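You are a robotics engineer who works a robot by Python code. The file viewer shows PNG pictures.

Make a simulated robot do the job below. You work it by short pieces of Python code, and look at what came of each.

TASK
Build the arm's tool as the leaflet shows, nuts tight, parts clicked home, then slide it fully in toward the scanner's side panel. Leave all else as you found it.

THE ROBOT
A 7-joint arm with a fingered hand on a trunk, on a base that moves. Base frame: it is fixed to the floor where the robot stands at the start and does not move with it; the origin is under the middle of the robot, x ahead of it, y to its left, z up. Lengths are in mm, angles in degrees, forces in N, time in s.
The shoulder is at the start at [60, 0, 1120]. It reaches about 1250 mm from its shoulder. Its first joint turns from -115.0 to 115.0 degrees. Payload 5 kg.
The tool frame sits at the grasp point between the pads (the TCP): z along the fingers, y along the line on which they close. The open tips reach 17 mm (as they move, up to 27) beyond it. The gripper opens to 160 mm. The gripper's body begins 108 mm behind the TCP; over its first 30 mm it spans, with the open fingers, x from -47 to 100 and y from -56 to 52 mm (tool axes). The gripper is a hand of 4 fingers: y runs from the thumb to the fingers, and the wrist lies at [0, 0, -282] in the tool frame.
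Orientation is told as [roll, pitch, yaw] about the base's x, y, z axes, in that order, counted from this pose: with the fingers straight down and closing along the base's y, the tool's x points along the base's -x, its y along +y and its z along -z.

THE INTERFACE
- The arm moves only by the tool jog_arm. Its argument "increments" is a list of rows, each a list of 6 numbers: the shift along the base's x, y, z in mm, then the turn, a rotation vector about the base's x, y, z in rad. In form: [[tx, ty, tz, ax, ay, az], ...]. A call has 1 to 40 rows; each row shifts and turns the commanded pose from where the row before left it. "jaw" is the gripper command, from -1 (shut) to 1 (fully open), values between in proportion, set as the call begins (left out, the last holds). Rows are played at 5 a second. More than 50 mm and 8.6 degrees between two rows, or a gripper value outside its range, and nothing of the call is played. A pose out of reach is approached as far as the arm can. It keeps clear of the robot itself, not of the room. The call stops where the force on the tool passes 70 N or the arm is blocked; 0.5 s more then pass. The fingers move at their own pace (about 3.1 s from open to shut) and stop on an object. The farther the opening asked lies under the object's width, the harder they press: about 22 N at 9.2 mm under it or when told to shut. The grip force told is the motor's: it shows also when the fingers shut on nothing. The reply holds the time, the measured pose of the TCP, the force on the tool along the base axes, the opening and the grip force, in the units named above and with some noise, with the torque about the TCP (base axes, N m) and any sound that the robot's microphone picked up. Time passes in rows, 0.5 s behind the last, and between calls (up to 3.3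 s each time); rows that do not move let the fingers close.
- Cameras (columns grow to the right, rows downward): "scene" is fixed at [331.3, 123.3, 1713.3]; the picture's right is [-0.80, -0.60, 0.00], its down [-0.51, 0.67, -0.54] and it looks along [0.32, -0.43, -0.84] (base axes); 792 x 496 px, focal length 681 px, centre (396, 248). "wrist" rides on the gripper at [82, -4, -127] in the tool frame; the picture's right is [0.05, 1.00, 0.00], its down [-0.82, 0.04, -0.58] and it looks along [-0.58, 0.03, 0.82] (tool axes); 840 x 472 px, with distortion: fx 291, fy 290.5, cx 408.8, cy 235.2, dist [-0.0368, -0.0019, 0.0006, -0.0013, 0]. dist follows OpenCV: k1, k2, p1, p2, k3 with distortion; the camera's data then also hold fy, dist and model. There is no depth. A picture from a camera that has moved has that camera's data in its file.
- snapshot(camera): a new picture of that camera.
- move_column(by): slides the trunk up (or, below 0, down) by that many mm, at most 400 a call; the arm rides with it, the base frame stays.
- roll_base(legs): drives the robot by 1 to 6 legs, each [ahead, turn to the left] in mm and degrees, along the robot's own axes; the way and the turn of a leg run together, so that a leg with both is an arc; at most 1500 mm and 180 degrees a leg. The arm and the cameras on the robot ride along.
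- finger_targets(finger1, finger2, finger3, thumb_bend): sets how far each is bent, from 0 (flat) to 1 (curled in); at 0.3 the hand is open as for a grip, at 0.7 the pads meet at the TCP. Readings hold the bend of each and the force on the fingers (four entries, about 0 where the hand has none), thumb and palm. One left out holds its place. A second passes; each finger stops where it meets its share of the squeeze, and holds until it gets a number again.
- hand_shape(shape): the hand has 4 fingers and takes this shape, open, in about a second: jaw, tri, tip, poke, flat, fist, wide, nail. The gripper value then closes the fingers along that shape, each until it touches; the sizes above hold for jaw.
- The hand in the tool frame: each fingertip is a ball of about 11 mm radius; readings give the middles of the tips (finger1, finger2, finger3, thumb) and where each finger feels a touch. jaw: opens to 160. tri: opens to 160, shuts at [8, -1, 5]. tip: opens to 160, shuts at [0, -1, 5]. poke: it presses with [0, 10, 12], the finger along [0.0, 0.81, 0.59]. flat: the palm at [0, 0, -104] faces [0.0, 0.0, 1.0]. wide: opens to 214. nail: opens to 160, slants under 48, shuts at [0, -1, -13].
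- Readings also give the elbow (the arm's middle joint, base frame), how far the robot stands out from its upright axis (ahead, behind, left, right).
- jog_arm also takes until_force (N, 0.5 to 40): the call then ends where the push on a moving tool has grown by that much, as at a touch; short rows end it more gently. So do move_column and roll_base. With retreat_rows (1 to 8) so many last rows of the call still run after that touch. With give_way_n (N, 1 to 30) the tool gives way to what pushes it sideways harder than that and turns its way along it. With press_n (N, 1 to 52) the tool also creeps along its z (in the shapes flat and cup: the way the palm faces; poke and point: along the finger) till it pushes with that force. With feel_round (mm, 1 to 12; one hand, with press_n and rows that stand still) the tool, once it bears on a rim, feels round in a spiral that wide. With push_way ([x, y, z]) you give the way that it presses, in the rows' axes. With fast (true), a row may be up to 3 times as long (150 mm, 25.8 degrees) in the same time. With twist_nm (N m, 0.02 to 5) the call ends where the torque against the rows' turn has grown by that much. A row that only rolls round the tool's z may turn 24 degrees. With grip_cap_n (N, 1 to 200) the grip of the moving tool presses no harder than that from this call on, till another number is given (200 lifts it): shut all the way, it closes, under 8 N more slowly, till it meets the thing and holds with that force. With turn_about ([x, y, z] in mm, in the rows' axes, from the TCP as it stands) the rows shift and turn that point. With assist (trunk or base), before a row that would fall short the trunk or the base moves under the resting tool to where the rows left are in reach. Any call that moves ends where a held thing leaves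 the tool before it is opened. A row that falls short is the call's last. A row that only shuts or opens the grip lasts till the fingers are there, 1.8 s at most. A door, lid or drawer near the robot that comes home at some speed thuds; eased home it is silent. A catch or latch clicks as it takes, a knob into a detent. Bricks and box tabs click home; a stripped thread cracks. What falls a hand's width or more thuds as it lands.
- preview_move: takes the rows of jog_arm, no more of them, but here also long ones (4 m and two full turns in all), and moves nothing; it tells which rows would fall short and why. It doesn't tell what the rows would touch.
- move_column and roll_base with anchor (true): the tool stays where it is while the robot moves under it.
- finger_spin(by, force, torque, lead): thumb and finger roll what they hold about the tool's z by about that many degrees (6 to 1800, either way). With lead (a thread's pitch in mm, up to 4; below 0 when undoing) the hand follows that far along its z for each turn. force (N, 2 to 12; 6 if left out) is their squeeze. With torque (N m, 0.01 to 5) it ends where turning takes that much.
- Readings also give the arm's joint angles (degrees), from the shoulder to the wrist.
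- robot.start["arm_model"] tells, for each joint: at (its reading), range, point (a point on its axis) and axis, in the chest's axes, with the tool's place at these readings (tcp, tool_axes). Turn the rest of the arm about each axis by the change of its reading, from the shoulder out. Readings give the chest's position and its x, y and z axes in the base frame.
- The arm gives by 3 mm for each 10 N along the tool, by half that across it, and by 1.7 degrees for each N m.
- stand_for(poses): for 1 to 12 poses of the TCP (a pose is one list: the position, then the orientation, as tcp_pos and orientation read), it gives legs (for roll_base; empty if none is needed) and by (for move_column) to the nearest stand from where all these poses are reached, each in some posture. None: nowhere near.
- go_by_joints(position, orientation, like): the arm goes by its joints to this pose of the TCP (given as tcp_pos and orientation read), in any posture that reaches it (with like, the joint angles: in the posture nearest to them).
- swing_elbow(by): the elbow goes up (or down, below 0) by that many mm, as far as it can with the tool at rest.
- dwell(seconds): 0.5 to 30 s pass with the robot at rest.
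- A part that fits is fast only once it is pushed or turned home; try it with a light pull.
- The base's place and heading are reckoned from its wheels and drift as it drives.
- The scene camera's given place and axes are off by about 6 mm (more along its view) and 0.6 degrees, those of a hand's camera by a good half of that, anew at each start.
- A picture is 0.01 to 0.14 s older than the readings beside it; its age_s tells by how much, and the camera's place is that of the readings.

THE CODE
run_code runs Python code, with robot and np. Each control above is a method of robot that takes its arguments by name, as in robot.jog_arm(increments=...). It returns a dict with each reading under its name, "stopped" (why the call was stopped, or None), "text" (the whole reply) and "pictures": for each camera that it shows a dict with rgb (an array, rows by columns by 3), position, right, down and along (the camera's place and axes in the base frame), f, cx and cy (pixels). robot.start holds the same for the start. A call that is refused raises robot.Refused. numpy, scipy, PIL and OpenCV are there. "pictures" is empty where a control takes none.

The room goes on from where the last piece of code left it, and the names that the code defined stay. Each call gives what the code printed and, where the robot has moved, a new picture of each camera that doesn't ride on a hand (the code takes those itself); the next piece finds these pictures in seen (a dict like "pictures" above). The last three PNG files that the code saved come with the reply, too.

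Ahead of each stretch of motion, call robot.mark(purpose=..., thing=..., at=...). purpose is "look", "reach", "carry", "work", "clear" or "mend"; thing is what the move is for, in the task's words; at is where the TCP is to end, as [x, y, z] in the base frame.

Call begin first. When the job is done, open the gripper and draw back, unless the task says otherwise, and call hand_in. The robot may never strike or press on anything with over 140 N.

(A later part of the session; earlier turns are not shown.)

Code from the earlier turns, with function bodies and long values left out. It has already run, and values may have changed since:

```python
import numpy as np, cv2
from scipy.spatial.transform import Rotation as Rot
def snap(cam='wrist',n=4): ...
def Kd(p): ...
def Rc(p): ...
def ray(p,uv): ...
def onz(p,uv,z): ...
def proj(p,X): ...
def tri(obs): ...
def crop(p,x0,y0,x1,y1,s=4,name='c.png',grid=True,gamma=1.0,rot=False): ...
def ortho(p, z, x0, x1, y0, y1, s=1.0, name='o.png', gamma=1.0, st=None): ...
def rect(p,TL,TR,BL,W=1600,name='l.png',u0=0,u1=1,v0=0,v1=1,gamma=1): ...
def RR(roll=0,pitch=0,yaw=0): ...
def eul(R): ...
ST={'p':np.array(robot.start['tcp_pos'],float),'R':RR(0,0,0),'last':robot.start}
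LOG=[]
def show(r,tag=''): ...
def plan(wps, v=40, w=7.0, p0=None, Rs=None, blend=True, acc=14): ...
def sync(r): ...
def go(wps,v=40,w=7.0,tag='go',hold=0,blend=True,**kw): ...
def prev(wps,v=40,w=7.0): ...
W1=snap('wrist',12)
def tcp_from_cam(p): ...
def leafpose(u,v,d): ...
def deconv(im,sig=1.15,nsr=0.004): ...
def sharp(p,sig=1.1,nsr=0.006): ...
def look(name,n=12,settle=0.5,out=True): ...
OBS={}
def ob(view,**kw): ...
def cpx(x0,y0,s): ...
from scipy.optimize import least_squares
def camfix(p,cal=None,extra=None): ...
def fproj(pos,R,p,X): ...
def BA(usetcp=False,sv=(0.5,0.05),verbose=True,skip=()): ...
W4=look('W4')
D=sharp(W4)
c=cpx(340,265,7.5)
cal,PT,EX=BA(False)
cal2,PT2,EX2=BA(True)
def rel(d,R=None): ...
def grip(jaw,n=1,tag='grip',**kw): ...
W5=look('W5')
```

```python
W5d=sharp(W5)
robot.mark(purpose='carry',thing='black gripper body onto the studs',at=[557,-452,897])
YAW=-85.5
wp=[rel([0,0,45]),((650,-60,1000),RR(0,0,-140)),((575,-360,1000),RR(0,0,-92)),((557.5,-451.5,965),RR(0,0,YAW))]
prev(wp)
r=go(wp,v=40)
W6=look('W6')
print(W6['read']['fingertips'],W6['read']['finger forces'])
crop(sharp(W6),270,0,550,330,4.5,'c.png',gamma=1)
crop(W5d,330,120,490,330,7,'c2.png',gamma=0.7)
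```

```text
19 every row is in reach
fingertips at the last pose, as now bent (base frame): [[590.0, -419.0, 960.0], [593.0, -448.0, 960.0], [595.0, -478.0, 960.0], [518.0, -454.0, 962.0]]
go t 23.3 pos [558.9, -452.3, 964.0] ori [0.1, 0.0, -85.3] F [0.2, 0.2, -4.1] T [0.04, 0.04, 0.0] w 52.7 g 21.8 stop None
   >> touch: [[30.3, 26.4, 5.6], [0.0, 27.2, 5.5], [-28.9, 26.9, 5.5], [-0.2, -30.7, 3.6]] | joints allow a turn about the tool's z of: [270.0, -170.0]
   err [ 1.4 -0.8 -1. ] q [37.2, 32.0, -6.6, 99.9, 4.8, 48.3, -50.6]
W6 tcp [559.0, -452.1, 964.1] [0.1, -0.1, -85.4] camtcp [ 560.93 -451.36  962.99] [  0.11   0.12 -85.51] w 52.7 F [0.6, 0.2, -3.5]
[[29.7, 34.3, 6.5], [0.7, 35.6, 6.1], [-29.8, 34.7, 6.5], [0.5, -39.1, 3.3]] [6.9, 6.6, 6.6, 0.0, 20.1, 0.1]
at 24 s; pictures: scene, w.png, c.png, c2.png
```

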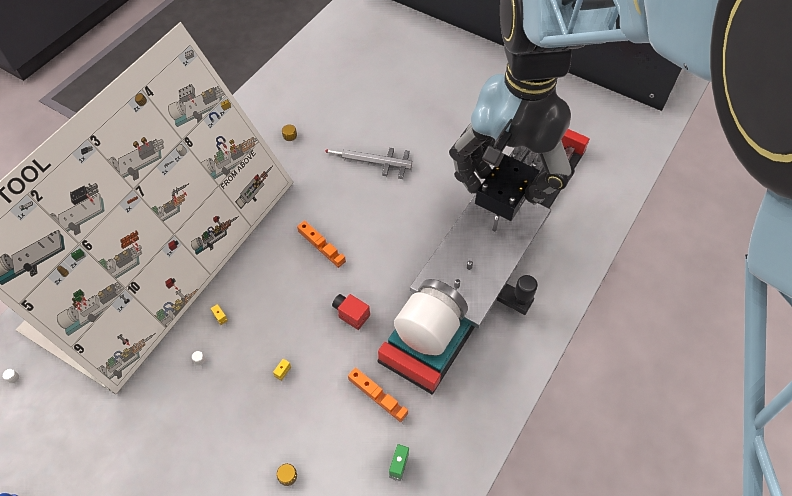

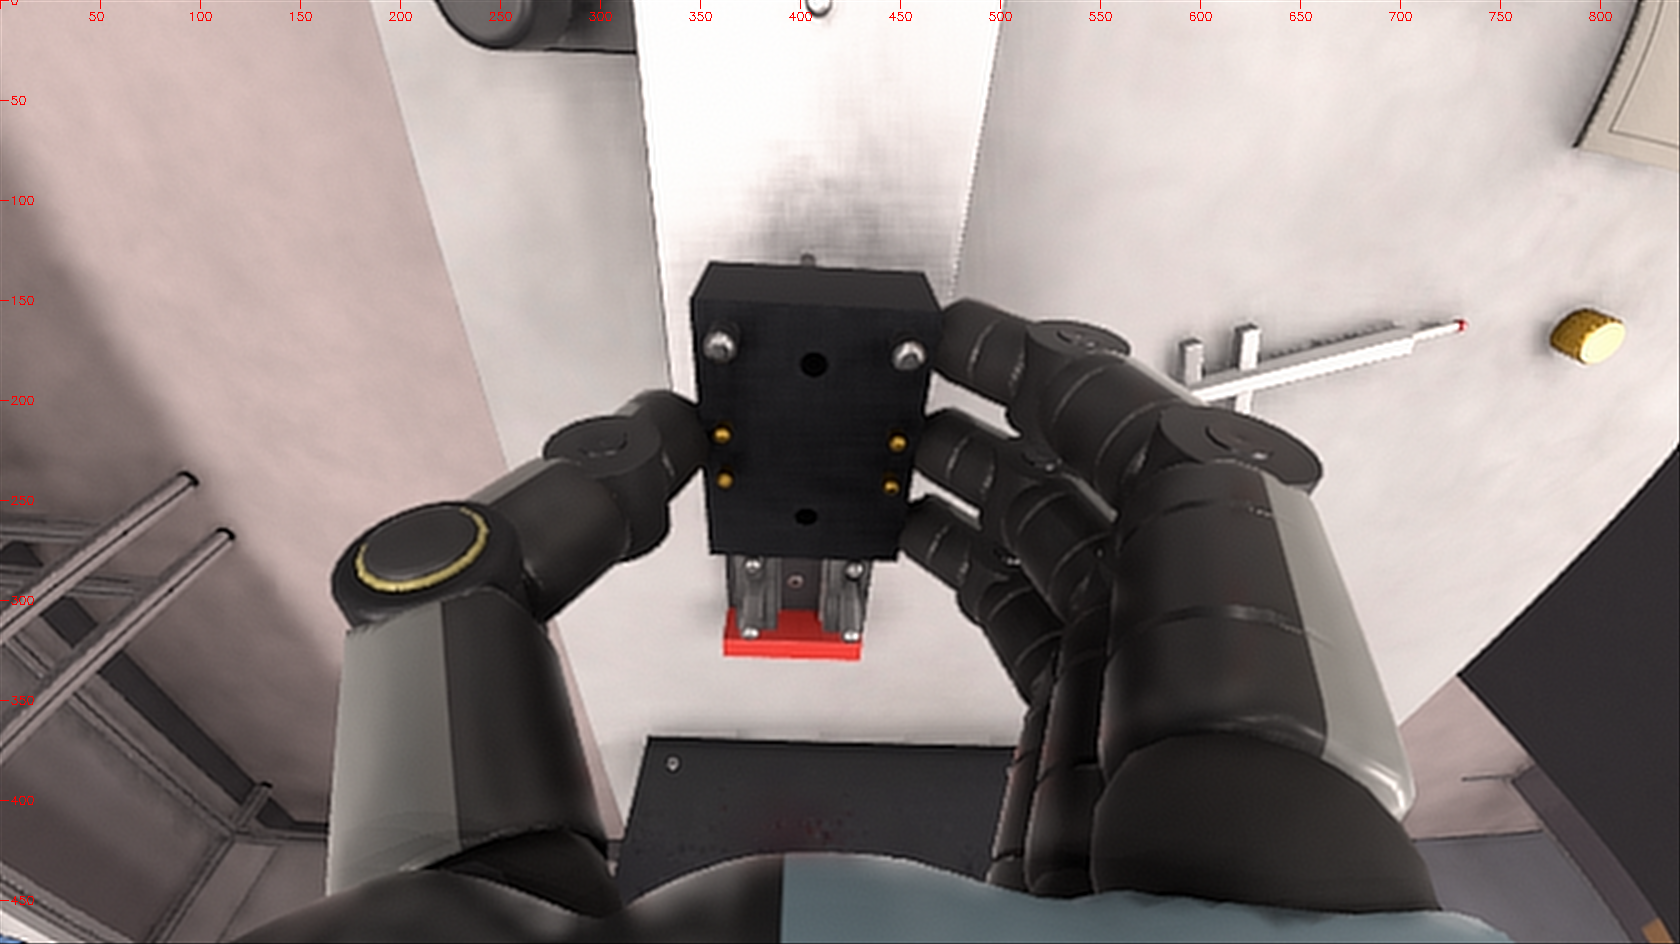

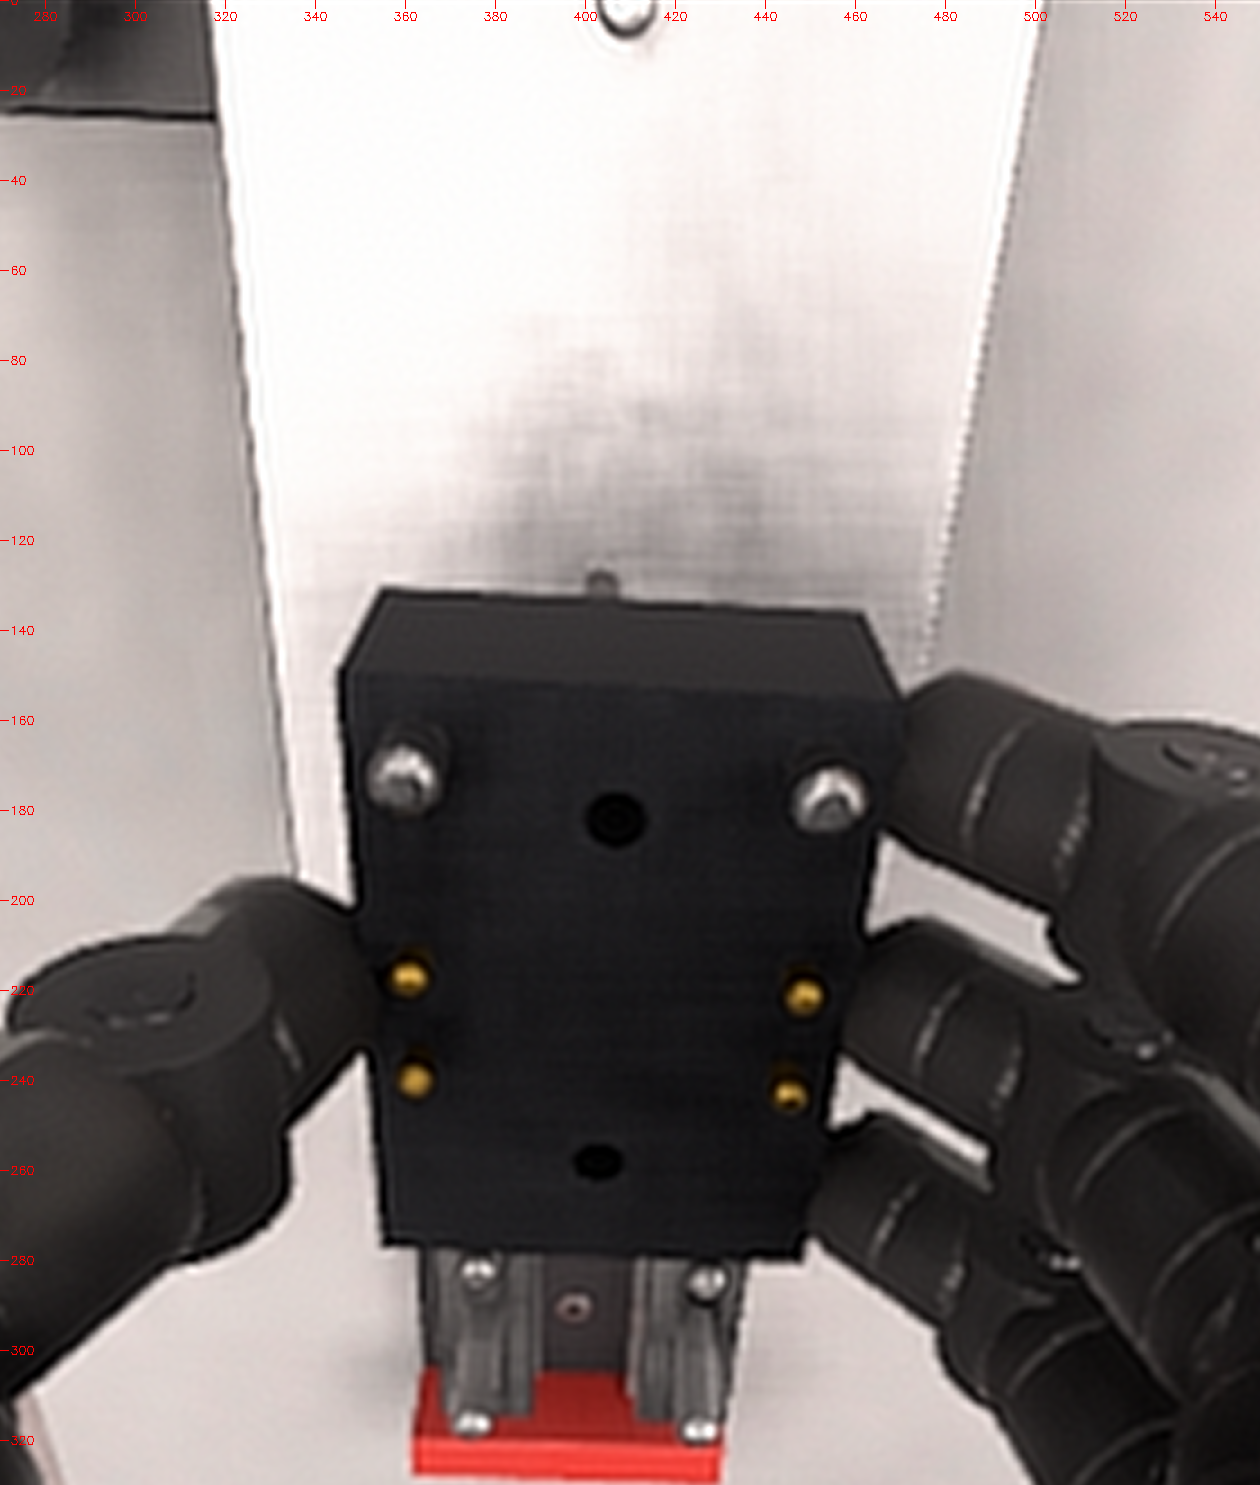

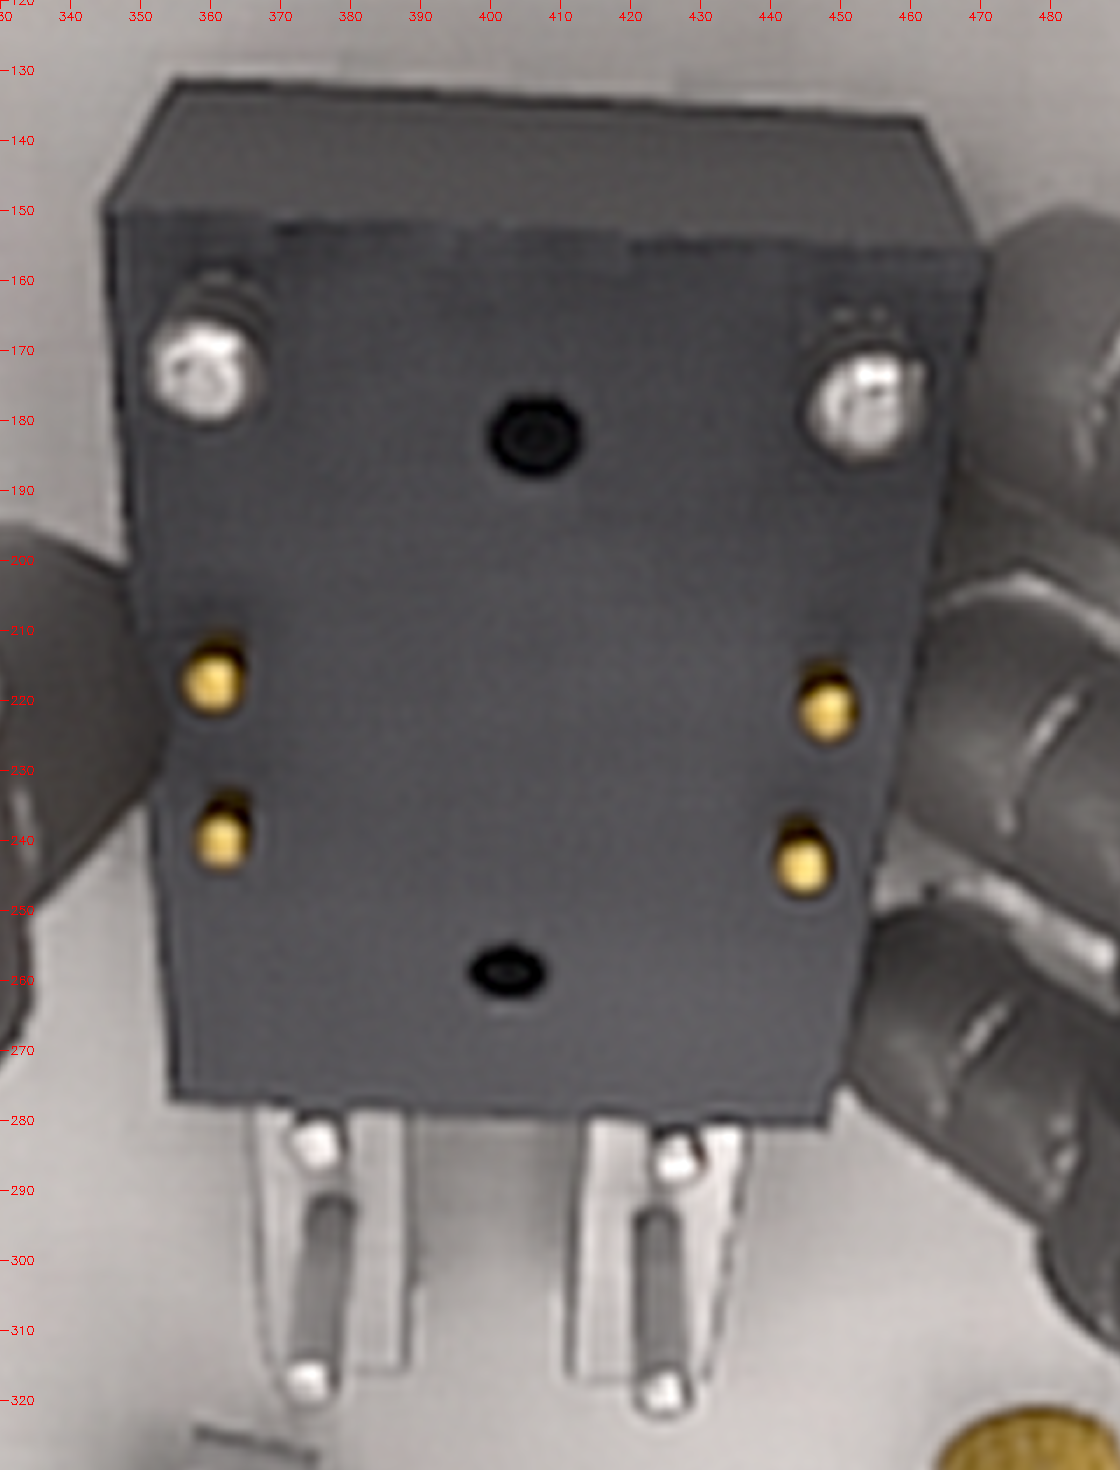

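```python
crop(sharp(W6),560,0,840,220,5.5,'c.png',gamma=1)
crop(sharp(W5),40,105,240,340,6,'c2.png',gamma=1)
crop(sharp(W6),380,110,430,150,20,'c3.png',gamma=1)
```

```text
at 24 s; pictures: c.png, c2.png, c3.png
```

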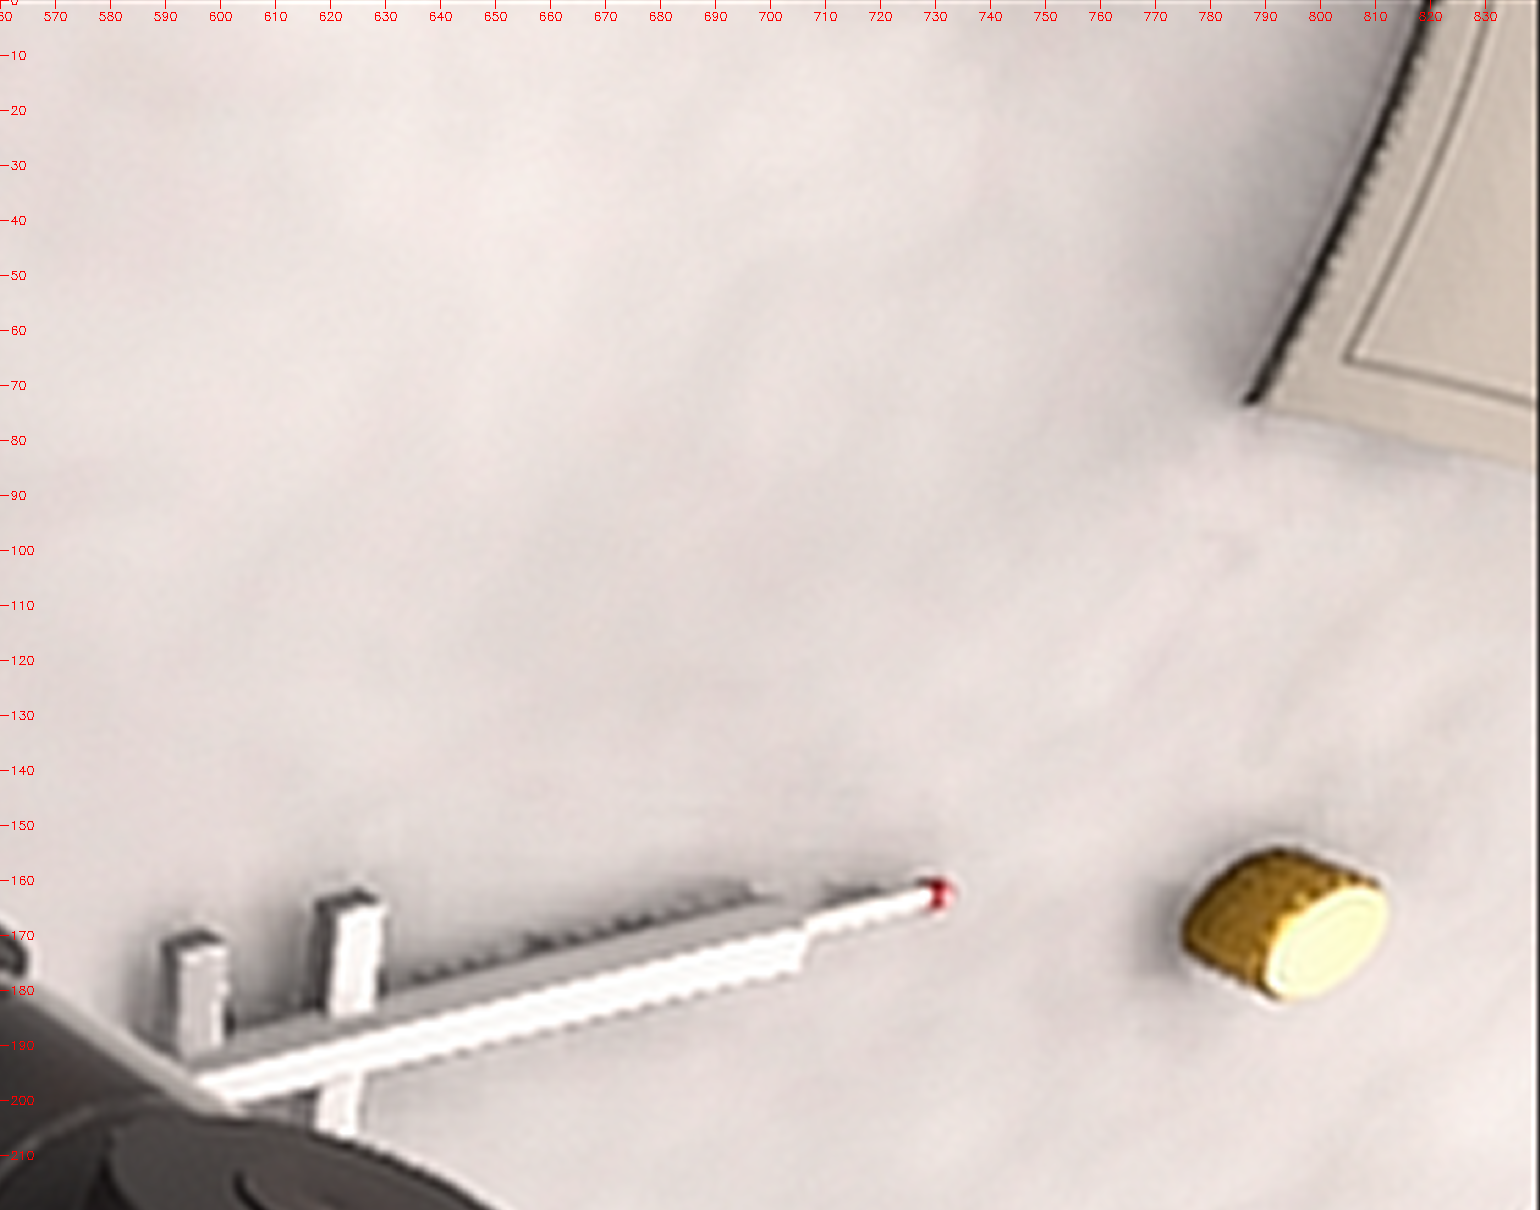

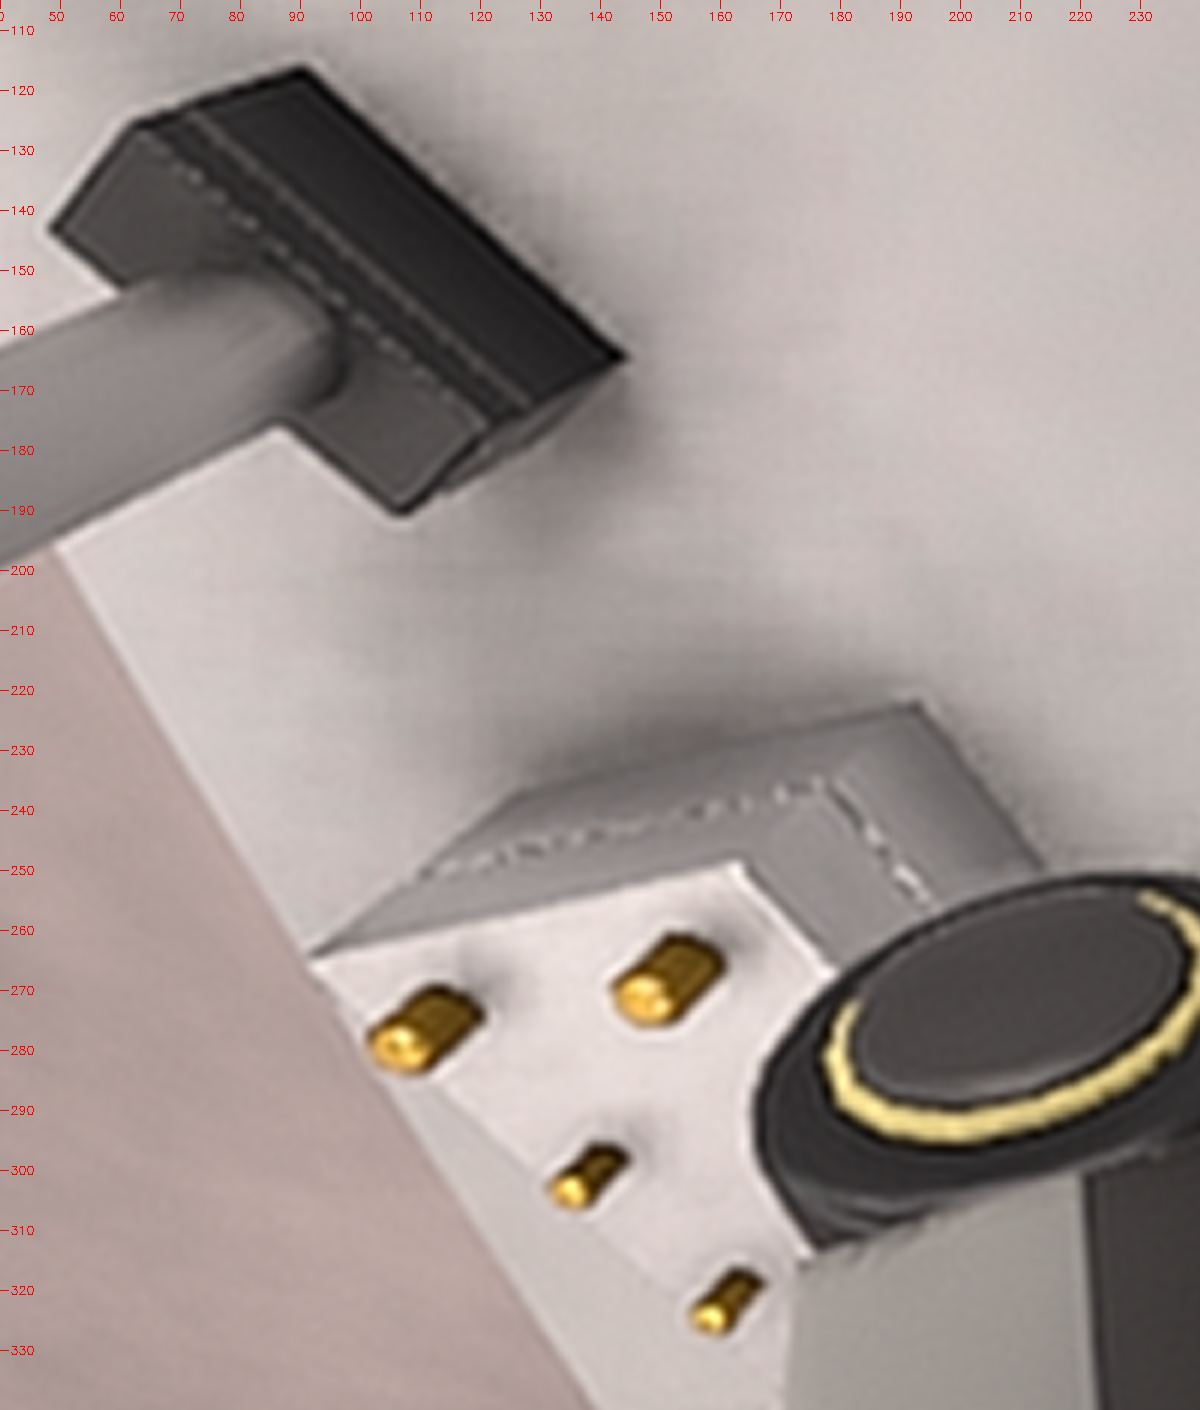

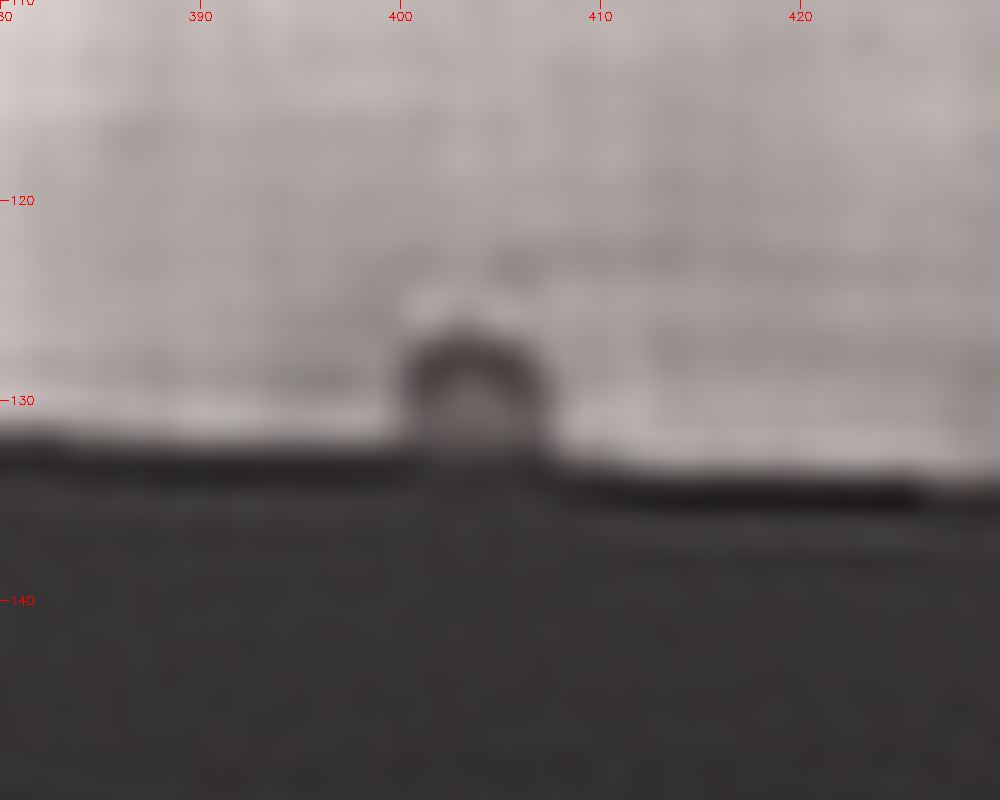

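```python
c=cpx(560,0,5.5)
ob('W6',tip=c(938,892),nutA=c(1286,924),lgR=c(1347,360),stud2b=(403.8,130.2),screw1=(397.5,290.5))
c=cpx(40,105,6)
ob('W5',mc1=c(305,960),mc2=c(742,858),ms1=c(398,1047),ms2=c(643,999),mv1=c(569,1191),pof1=c(47,229),pof2=c(301,64),pof3=c(629,356),pof4=c(402,519),mb2=c(919,701))
c=cpx(30,85,6.5)
ob('W4',pof1=c(670,201),pof2=c(879,70),pof3=c(1134,334),pof4=c(950,466),mb2=c(1355,655))
c=cpx(255,5,6.5)
ob('W3',pof2=c(1365,190),pof3=c(1125,342))
OBS['pof2'].pop('W3');OBS['pof3'].pop('W3');OBS.pop('poc3')
ob('W5',vB=(356.3,371.7),nutB=(479.2,337.3))
for sv in[(0.1,0.02),(1,0.07)]:
    cal,PT,EX=BA(False,sv)
    cal2,PT2,EX2=BA(True,sv)
```

```text
cost 80.5649085708294 w [ 0.87  0.41 -3.95 -0.34 -0.12 -0.25] +- [0.27 0.67 0.77 0.04 0.04 0.03] 
 s [ 9.48 -1.23  3.51  0.16 -0.01  0.05]
S0 rms 0.27  []
W0 rms 0.35 [-0.03 -0.03  0.03  0.03 -0.02  0.01] []
W1 rms 0.38 [ 0.07 -0.03  0.03  0.02  0.01 -0.  ] [('bcRR', 1.4)]
W2 rms 0.26 [-0.01  0.01 -0.02 -0.   -0.   -0.  ] []
W3 rms 0.31 [-0.01  0.04 -0.05 -0.04  0.01 -0.01] [('tip', 0.9)]
W4 rms 0.23 [ 0.16 -0.1   0.38  0.01  0.06  0.  ] []
W5 rms 0.22 [-0.2   0.05 -0.54 -0.01 -0.1   0.  ] []
W6 rms 0.26 [ 0.    0.05  0.01 -0.01 -0.    0.  ] []
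cost 117.25829823982134 w [ 1.63 -3.33 -0.36 -0.27 -0.13 -0.08] +- [0.28 0.71 0.79 0.04 0.05 0.03] 
 s [10.62  1.87  7.8   0.14 -0.07  0.17]
S0 rms 0.29  [('cNR', 0.9)]
W0 rms 0.28 [ 0.04  0.01  0.   -0.    0.01 -0.  ] []
W1 rms 0.42 [-0.17  0.09 -0.05 -0.03 -0.05  0.01] [('bcRR', 1.7)]
W2 rms 0.24 [-0.02  0.02 -0.01 -0.   -0.01 -0.  ] []
W3 rms 0.29 [ 0.08 -0.21  0.04  0.08  0.04 -0.  ] []
W4 rms 0.21 [ 0.65  1.47  0.06 -0.07  0.07 -0.  ] []
W5 rms 0.24 [-0.19 -0.06 -0.08  0.01 -0.04  0.02] []
W6 rms 0.49 [-0.01 -0.14  0.03  0.02 -0.01 -0.02] []
cost 38.24016344305403 w [ 0.43 -0.21 -3.16 -0.3  -0.08 -0.16] +- [0.65 1.72 1.94 0.06 0.08 0.08] 
 s [ 8.98 -0.75  3.6   0.15  0.03  0.11]
S0 rms 0.26  []
W0 rms 0.19 [-0.07 -0.3   0.88  0.04 -0.03  0.04] []
W1 rms 0.3 [ 0.21 -0.12  0.06  0.05  0.01 -0.  ] [('bcRR', 1.2)]
W2 rms 0.22 [ 0.04  0.23 -0.72 -0.01 -0.03  0.02] []
W3 rms 0.25 [ 0.16 -0.03 -0.45 -0.07  0.09  0.  ] []
W4 rms 0.17 [ 0.27 -0.27  0.4  -0.    0.04 -0.03] []
W5 rms 0.12 [-0.45  0.2  -1.17  0.   -0.03 -0.  ] []
W6 rms 0.23 [-0.13  0.27  0.67 -0.03 -0.03 -0.03] []
cost 37.99449145180492 w [ 1.   -1.93 -1.45 -0.25 -0.08  0.  ] +- [0.67 1.73 1.91 0.06 0.08 0.09] 
 s [7.55 1.76 4.56 0.19 0.11 0.17]
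S0 rms 0.26  []
W0 rms 0.17 [ 0.3   0.16  0.56  0.02 -0.01  0.  ] []
W1 rms 0.31 [-0.92 -0.22 -1.06  0.01 -0.02  0.02] [('bcRR', 1.2)]
W2 rms 0.2 [-0.16  0.54 -0.27 -0.02 -0.03  0.01] []
W3 rms 0.24 [ 0.47 -1.06  0.42  0.02  0.07  0.01] []
W4 rms 0.17 [ 0.68  1.38 -0.22 -0.05  0.04 -0.03] []
W5 rms 0.12 [-0.81 -0.11 -0.38  0.   -0.02  0.01] []
W6 rms 0.22 [ 0.44 -0.75  0.79  0.   -0.03 -0.02] []
at 24 s; pictures: none, as the robot has not moved
```

```python
CAL=cal
def Rz(a): return Rot.from_euler('z',a,degrees=True).as_matrix()
o=(PT['bhF']+PT['bhR'])/2; hd=np.degrees(np.arctan2(*(PT['bhF']-PT['bhR'])[1::-1]))
BM={k:Rz(hd).T@(PT[k]-o) for k in PT if k[:2] in('bh','bc','bs','bp','jL','jR','bb')}
print(o,hd)
for k in BM: print(k,BM[k])
def pnp(p,model,uvs,R0_,t0,free=(1,1,1),sr=None,raw=False):
    q=p if raw else camfix(p); pos=q['position'];Rq=Rc(q)
    M=np.array(model,float);U=np.array(uvs,float);free=np.array(free,float)
    def f(x):
        R=Rot.from_rotvec(np.radians(x[3:]*free)).as_matrix()@R0_
        r=(fproj(pos,Rq,q,M@R.T+x[:3])-U).ravel()/0.3
        return np.r_[r,x[3:]/(sr if sr is not None else 50)]
    s=least_squares(f,np.r_[t0,0,0,0]); R=Rot.from_rotvec(np.radians(s.x[3:]*free)).as_matrix()@R0_
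    sd=np.sqrt(np.diag(np.linalg.inv(s.jac.T@s.jac)))
    print(' pnp t',s.x[:3],'rpy',Rot.from_matrix(R).as_euler('xyz',degrees=True),'sd',sd,'rms px',round(float(np.sqrt(np.mean(s.fun[:-3]**2))*0.3),2))
    return s.x[:3],R
c=cpx(270,0,4.5)
f6=dict(bhR=c(616,820),bhF=c(598,1162),bcRL=c(336,669),bcRR=c(907,697),bcFL=c(381,1247),bcFR=c(803,1263),bsL1=c(408,977),bsL2=c(415,1081),bsR1=c(804,997),bsR2=c(789,1095),bbRL=c(382,587),jL1t=c(473,1422),jR1t=c(700,1429),jL0t=c(478,1272),jR0t=c(707,1281))
t,R=pnp(W6,[BM[k] for k in f6],list(f6.values()),Rz(-85.5),[558,-452,965])
Q=camfix(W6)
for z in(874,875): print(z,onz(Q,(403.8,130.2),z),onz(Q,(409,1),z+11))
for k in['stud1b','stud2b','dow1b','dow2b','cNR','cFR','cNL','pA','pB']: print(k,PT[k])
for uv in [(317.8,10),(322,60),(331.2,150),(336,192),(501.5,5),(491,65),(477,140)]: print(onz(Q,uv,874.5))
print('holes bottom',t+R@np.array([-24,0,-27]),t+R@np.array([24,0,-27]))
```

```text
[684.9  106.93 854.15] -169.97814640104278
bhF [23.98  0.   -0.06]
bhR [-23.98  -0.     0.06]
bcRL [-38.07 -28.52  -1.28]
bcRR [-38.44  28.54  -0.44]
bcFR [40.52 28.57 -0.95]
bcFL [ 40.02 -28.74  -0.06]
bbRL [-38.37 -28.53 -27.43]
bsL1 [ -6.14 -21.99   4.9 ]
bsL2 [  7.78 -21.95   5.07]
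bsR1 [-6.14 21.85  4.83]
bsR2 [ 7.89 22.    3.96]
bpL [-30.92 -21.25   8.66]
bpR [-31.01  21.01   7.36]
jL1b [ 69.74 -16.23 -15.83]
jL1t [ 69.66 -16.31   5.77]
jR1b [ 69.47  16.41 -15.22]
jR1t [69.77 16.34  5.49]
jL0t [ 49.5  -16.39  -4.58]
jR0t [49.82 16.4  -5.78]
 pnp t [ 558.33 -450.99  967.07] rpy [  0.9    0.94 -85.19] sd [0.05 0.11 0.18 0.13 0.19 0.07] rms px 0.42
874 [ 553.7  -429.34  874.  ] [ 547.56 -353.18  885.  ]
875 [ 553.68 -429.06  875.  ] [ 547.57 -353.25  886.  ]
stud1b [ 557.3  -477.79  874.54]
stud2b [ 553.47 -429.81  874.4 ]
dow1b [ 547.08 -352.54  875.22]
dow2b [ 544.1  -316.22  875.74]
cNR [ 505.59 -513.22  871.65]
cFR [ 614.48 -503.72  875.64]
cNL [ 486.37 -284.7   873.03]
pA [ 601.62 -475.54  874.08]
pB [ 602.26 -491.77  876.14]
[ 493.08 -363.77  874.5 ]
[ 494.97 -390.77  874.5 ]
[ 500.11 -451.36  874.5 ]
[ 503.45 -487.33  874.5 ]
[ 602.97 -346.42  874.5 ]
[ 605.62 -378.86  874.5 ]
[ 609.31 -428.92  874.5 ]
holes bottom [ 556.7  -426.61  940.47] [ 560.72 -474.43  939.68]
at 24 s; pictures: none, as the robot has not moved
```

```python
BM2=dict(bhF=(24,0,0),bhR=(-24,0,0),bcRL=(-38.4,-28.6,0),bcRR=(-38.4,28.6,0),bcFR=(39.6,28.6,0),bcFL=(39.6,-28.6,0),bbRL=(-38.4,-28.6,-27),
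 bsL1=(-6.2,-21.95,4.9),bsL2=(7.7,-21.95,4.9),bsR1=(-6.2,21.95,4.9),bsR2=(7.7,21.95,4.9))
t,R=pnp(W6,list(BM2.values()),[f6[k] for k in BM2],Rz(-85.5),[558,-452,965],sr=np.array([0.15,0.15,50]))
print(np.round(proj(camfix(W6),np.array(list(BM2.values()))@R.T+t)-np.array([f6[k] for k in BM2]),2).tolist())
for k in('bhF','bhR'): print(k,onz(Q,f6[k],t[2]))
c=cpx(330,120,7)
f5=dict(bhR=c(535,437),bhF=c(508,971),bcRL=c(100,207),bcRR=c(990,252),bcFL=c(169,1102),bcFR=c(830,1130),bsL1=c(213,684),bsL2=c(222,840),bsR1=c(828,711),bsR2=c(804,866),bbRL=c(174,78))
t5,R5=pnp(W5,list(BM2.values()),[f5[k] for k in BM2],Rz(-170),[685,107,854],sr=np.array([0.15,0.15,50]))
t4,R4=pnp(W4,list(BM2.values()),[OBS[k]['W4'] for k in BM2],Rz(-170),[685,107,854],sr=np.array([0.15,0.15,50]))
```

```text
pnp t [ 558.34 -451.12  966.81] rpy [  0.11   0.03 -85.51] sd [0.05 0.11 0.18 0.12 0.13 0.09] rms px 0.55
[[-0.07, 0.7], [0.16, -0.5], [-0.24, 0.26], [0.47, 0.98], [0.53, -0.03], [-0.64, -0.42], [-0.84, 1.06], [0.13, -0.37], [-0.32, -0.91], [0.47, -0.61], [0.26, -0.23]]
bhF [ 560.19 -474.51  966.81]
bhR [ 556.42 -427.47  966.81]
 pnp t [684.49 106.1  853.37] rpy [   0.12   -0.04 -170.1 ] sd [0.11 0.05 0.18 0.13 0.12 0.09] rms px 0.4
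 pnp t [684.94 107.33 854.91] rpy [  -0.05   -0.1  -170.06] sd [0.14 0.07 0.32 0.14 0.13 0.1 ] rms px 0.25
at 24 s; pictures: none, as the robot has not moved
```

```python
def height(p,xy,uv):
    o,v=ray(camfix(p),uv); t=((np.array(xy[:2])-o[:2])@v[:2])/(v[:2]@v[:2]); return o[2]+t*v[2]
print(height(W1,PT['stud1b'],(357.3,162.5)),height(W1,PT['stud2b'],(426.5,164.5)),height(W1,PT['pA'],(364.5,199.5)),height(W1,PT['dow1b'],(524.5,154)))
def push(d,step=3,f=5,tag='push',**kw):
    d=np.array(d,float);n=max(1,int(np.ceil(np.linalg.norm(d)/step)))
    r=robot.jog_arm(increments=[list(map(float,d/n))+[0.,0.,0.]]*n,until_force=f,**kw); show(r,tag)
    if r['stopped']: sync(r)
    else: ST['p']=ST['p']+d
    return r
r=go([rel([-2.7,-2.2,-12],RR(0,0,-85.45)),rel([-2.7,-2.2,-20])],v=15)
r=push([0,0,-46],step=4,f=6)
```

```text
913.4024787510632 913.8074374594789 884.9544558628496 886.4432853676208
go t 24.5 pos [556.2, -454.3, 944.4] ori [0.1, -0.1, -85.4] F [-0.2, 0.4, -4.3] T [0.07, 0.0, -0.02] w 52.7 g 22.4 stop None
   >> touch: [[30.0, 27.0, 6.4], [-0.1, 28.2, 6.0], [-30.4, 27.4, 6.4], [-0.2, -31.6, 4.4]] | joints allow a turn about the tool's z of: [270.0, -170.0]
   err [ 1.4 -0.6 -0.6] q [37.6, 33.3, -6.4, 100.7, 4.9, 46.3, -50.9]
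push t 27.7 pos [555.8, -453.8, 904.0] ori [0.1, -0.1, -85.5] F [3.2, 1.6, -2.1] T [-0.04, -0.02, -0.03] w 52.6 g 21.1 stop stopped in row 12: the force on the tool changed by as much as was asked; the commanded pose now lies on the row's line, as far along as the tool got
   >> touch: [[29.5, 28.0, 6.8], [-0.2, 27.9, 5.4], [-30.3, 28.1, 5.6], [-0.1, -30.3, 4.3]] | joints allow a turn about the tool's z of: [270.0, -170.0] | stopped in row 12: the force on the tool changed by as much as was asked; the commanded pose now lies on the row's line, as far along as the tool got
at 28 s; pictures: scene
```

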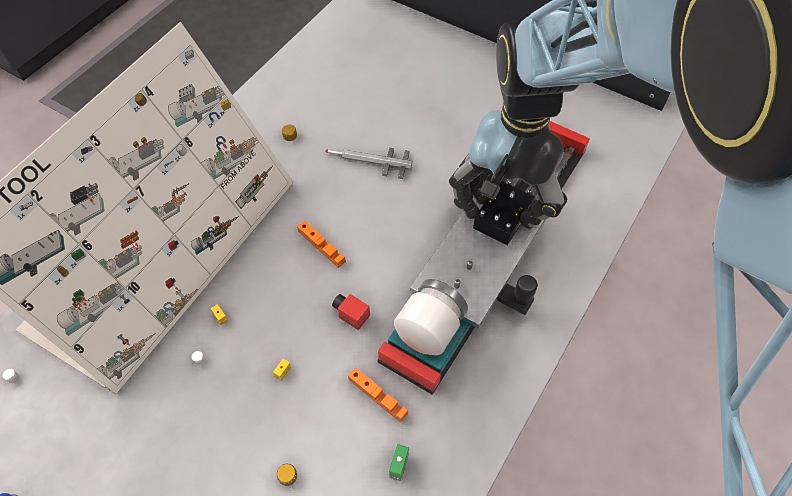

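```python
ST['p']=np.array([554.8,-453.7,904.6]);ST['R']=RR(0,0,-85.45)
def push(d,step=3,f=5,tag='push',**kw):
    d=np.array(d,float);n=max(1,int(np.ceil(np.linalg.norm(d)/step)));p0=np.array(ST['last']['tcp_pos'])
    r=robot.jog_arm(increments=[list(map(float,d/n))+[0.,0.,0.]]*n,until_force=f,**kw); show(r,tag)
    if r['stopped']:
        u=d/np.linalg.norm(d); ST['p']=ST['p']+u*((np.array(r['tcp_pos'])-p0)@u)
    else: ST['p']=ST['p']+d
    return r
_show=show
def show(r,tag=''):
    ST['last']=r; LOG.append((tag,{k:v for k,v in r.items() if k!='pictures'}))
    print(tag,'t',r.get('clock'),'pos',r['tcp_pos'],'ori',r['orientation'],'F',r['force'],'T',r['torque'],'w',r['gripper_width'],'g',r['grip_force'])
    known=('clock','tcp_pos','orientation','force:','torque','gripper_width','grip_force','shape','bend','finger forces','fingertips','joint angles','elbow','trunk travel','robot x','stands out','chest','at ','joints allow')
    ex=[l for l in r['text'].split('\n') if l.strip() and not l.startswith(known)]
    if ex: print('   >>',' | '.join(ex))
    elif r['stopped']: print('   >> stop',r['stopped'])
W7=look('W7')
print(W7['read']['finger forces'],W7['read'].get('touch'))
crop(sharp(W7),290,90,550,330,5.5,'c.png',gamma=0.8)
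S=snap('scene',6);crop(S,440,160,580,260,10,'c2.png',gamma=0.7)
```

```text
W7 tcp [555.8, -453.8, 904.0] [0.1, -0.2, -85.5] camtcp [ 556.35 -454.91  902.8 ] [  0.15  -0.16 -85.58] w 52.6 F [2.8, 1.1, -1.3]
[7.8, 7.6, 7.9, 0.0, 20.9, 0.0] [[29.8, 28.7, 6.0], [0.5, 27.6, 6.7], [-31.0, 28.2, 5.7], [-0.1, -30.5, 3.5]]
at 28 s; pictures: scene, w.png, c.png, c2.png
```

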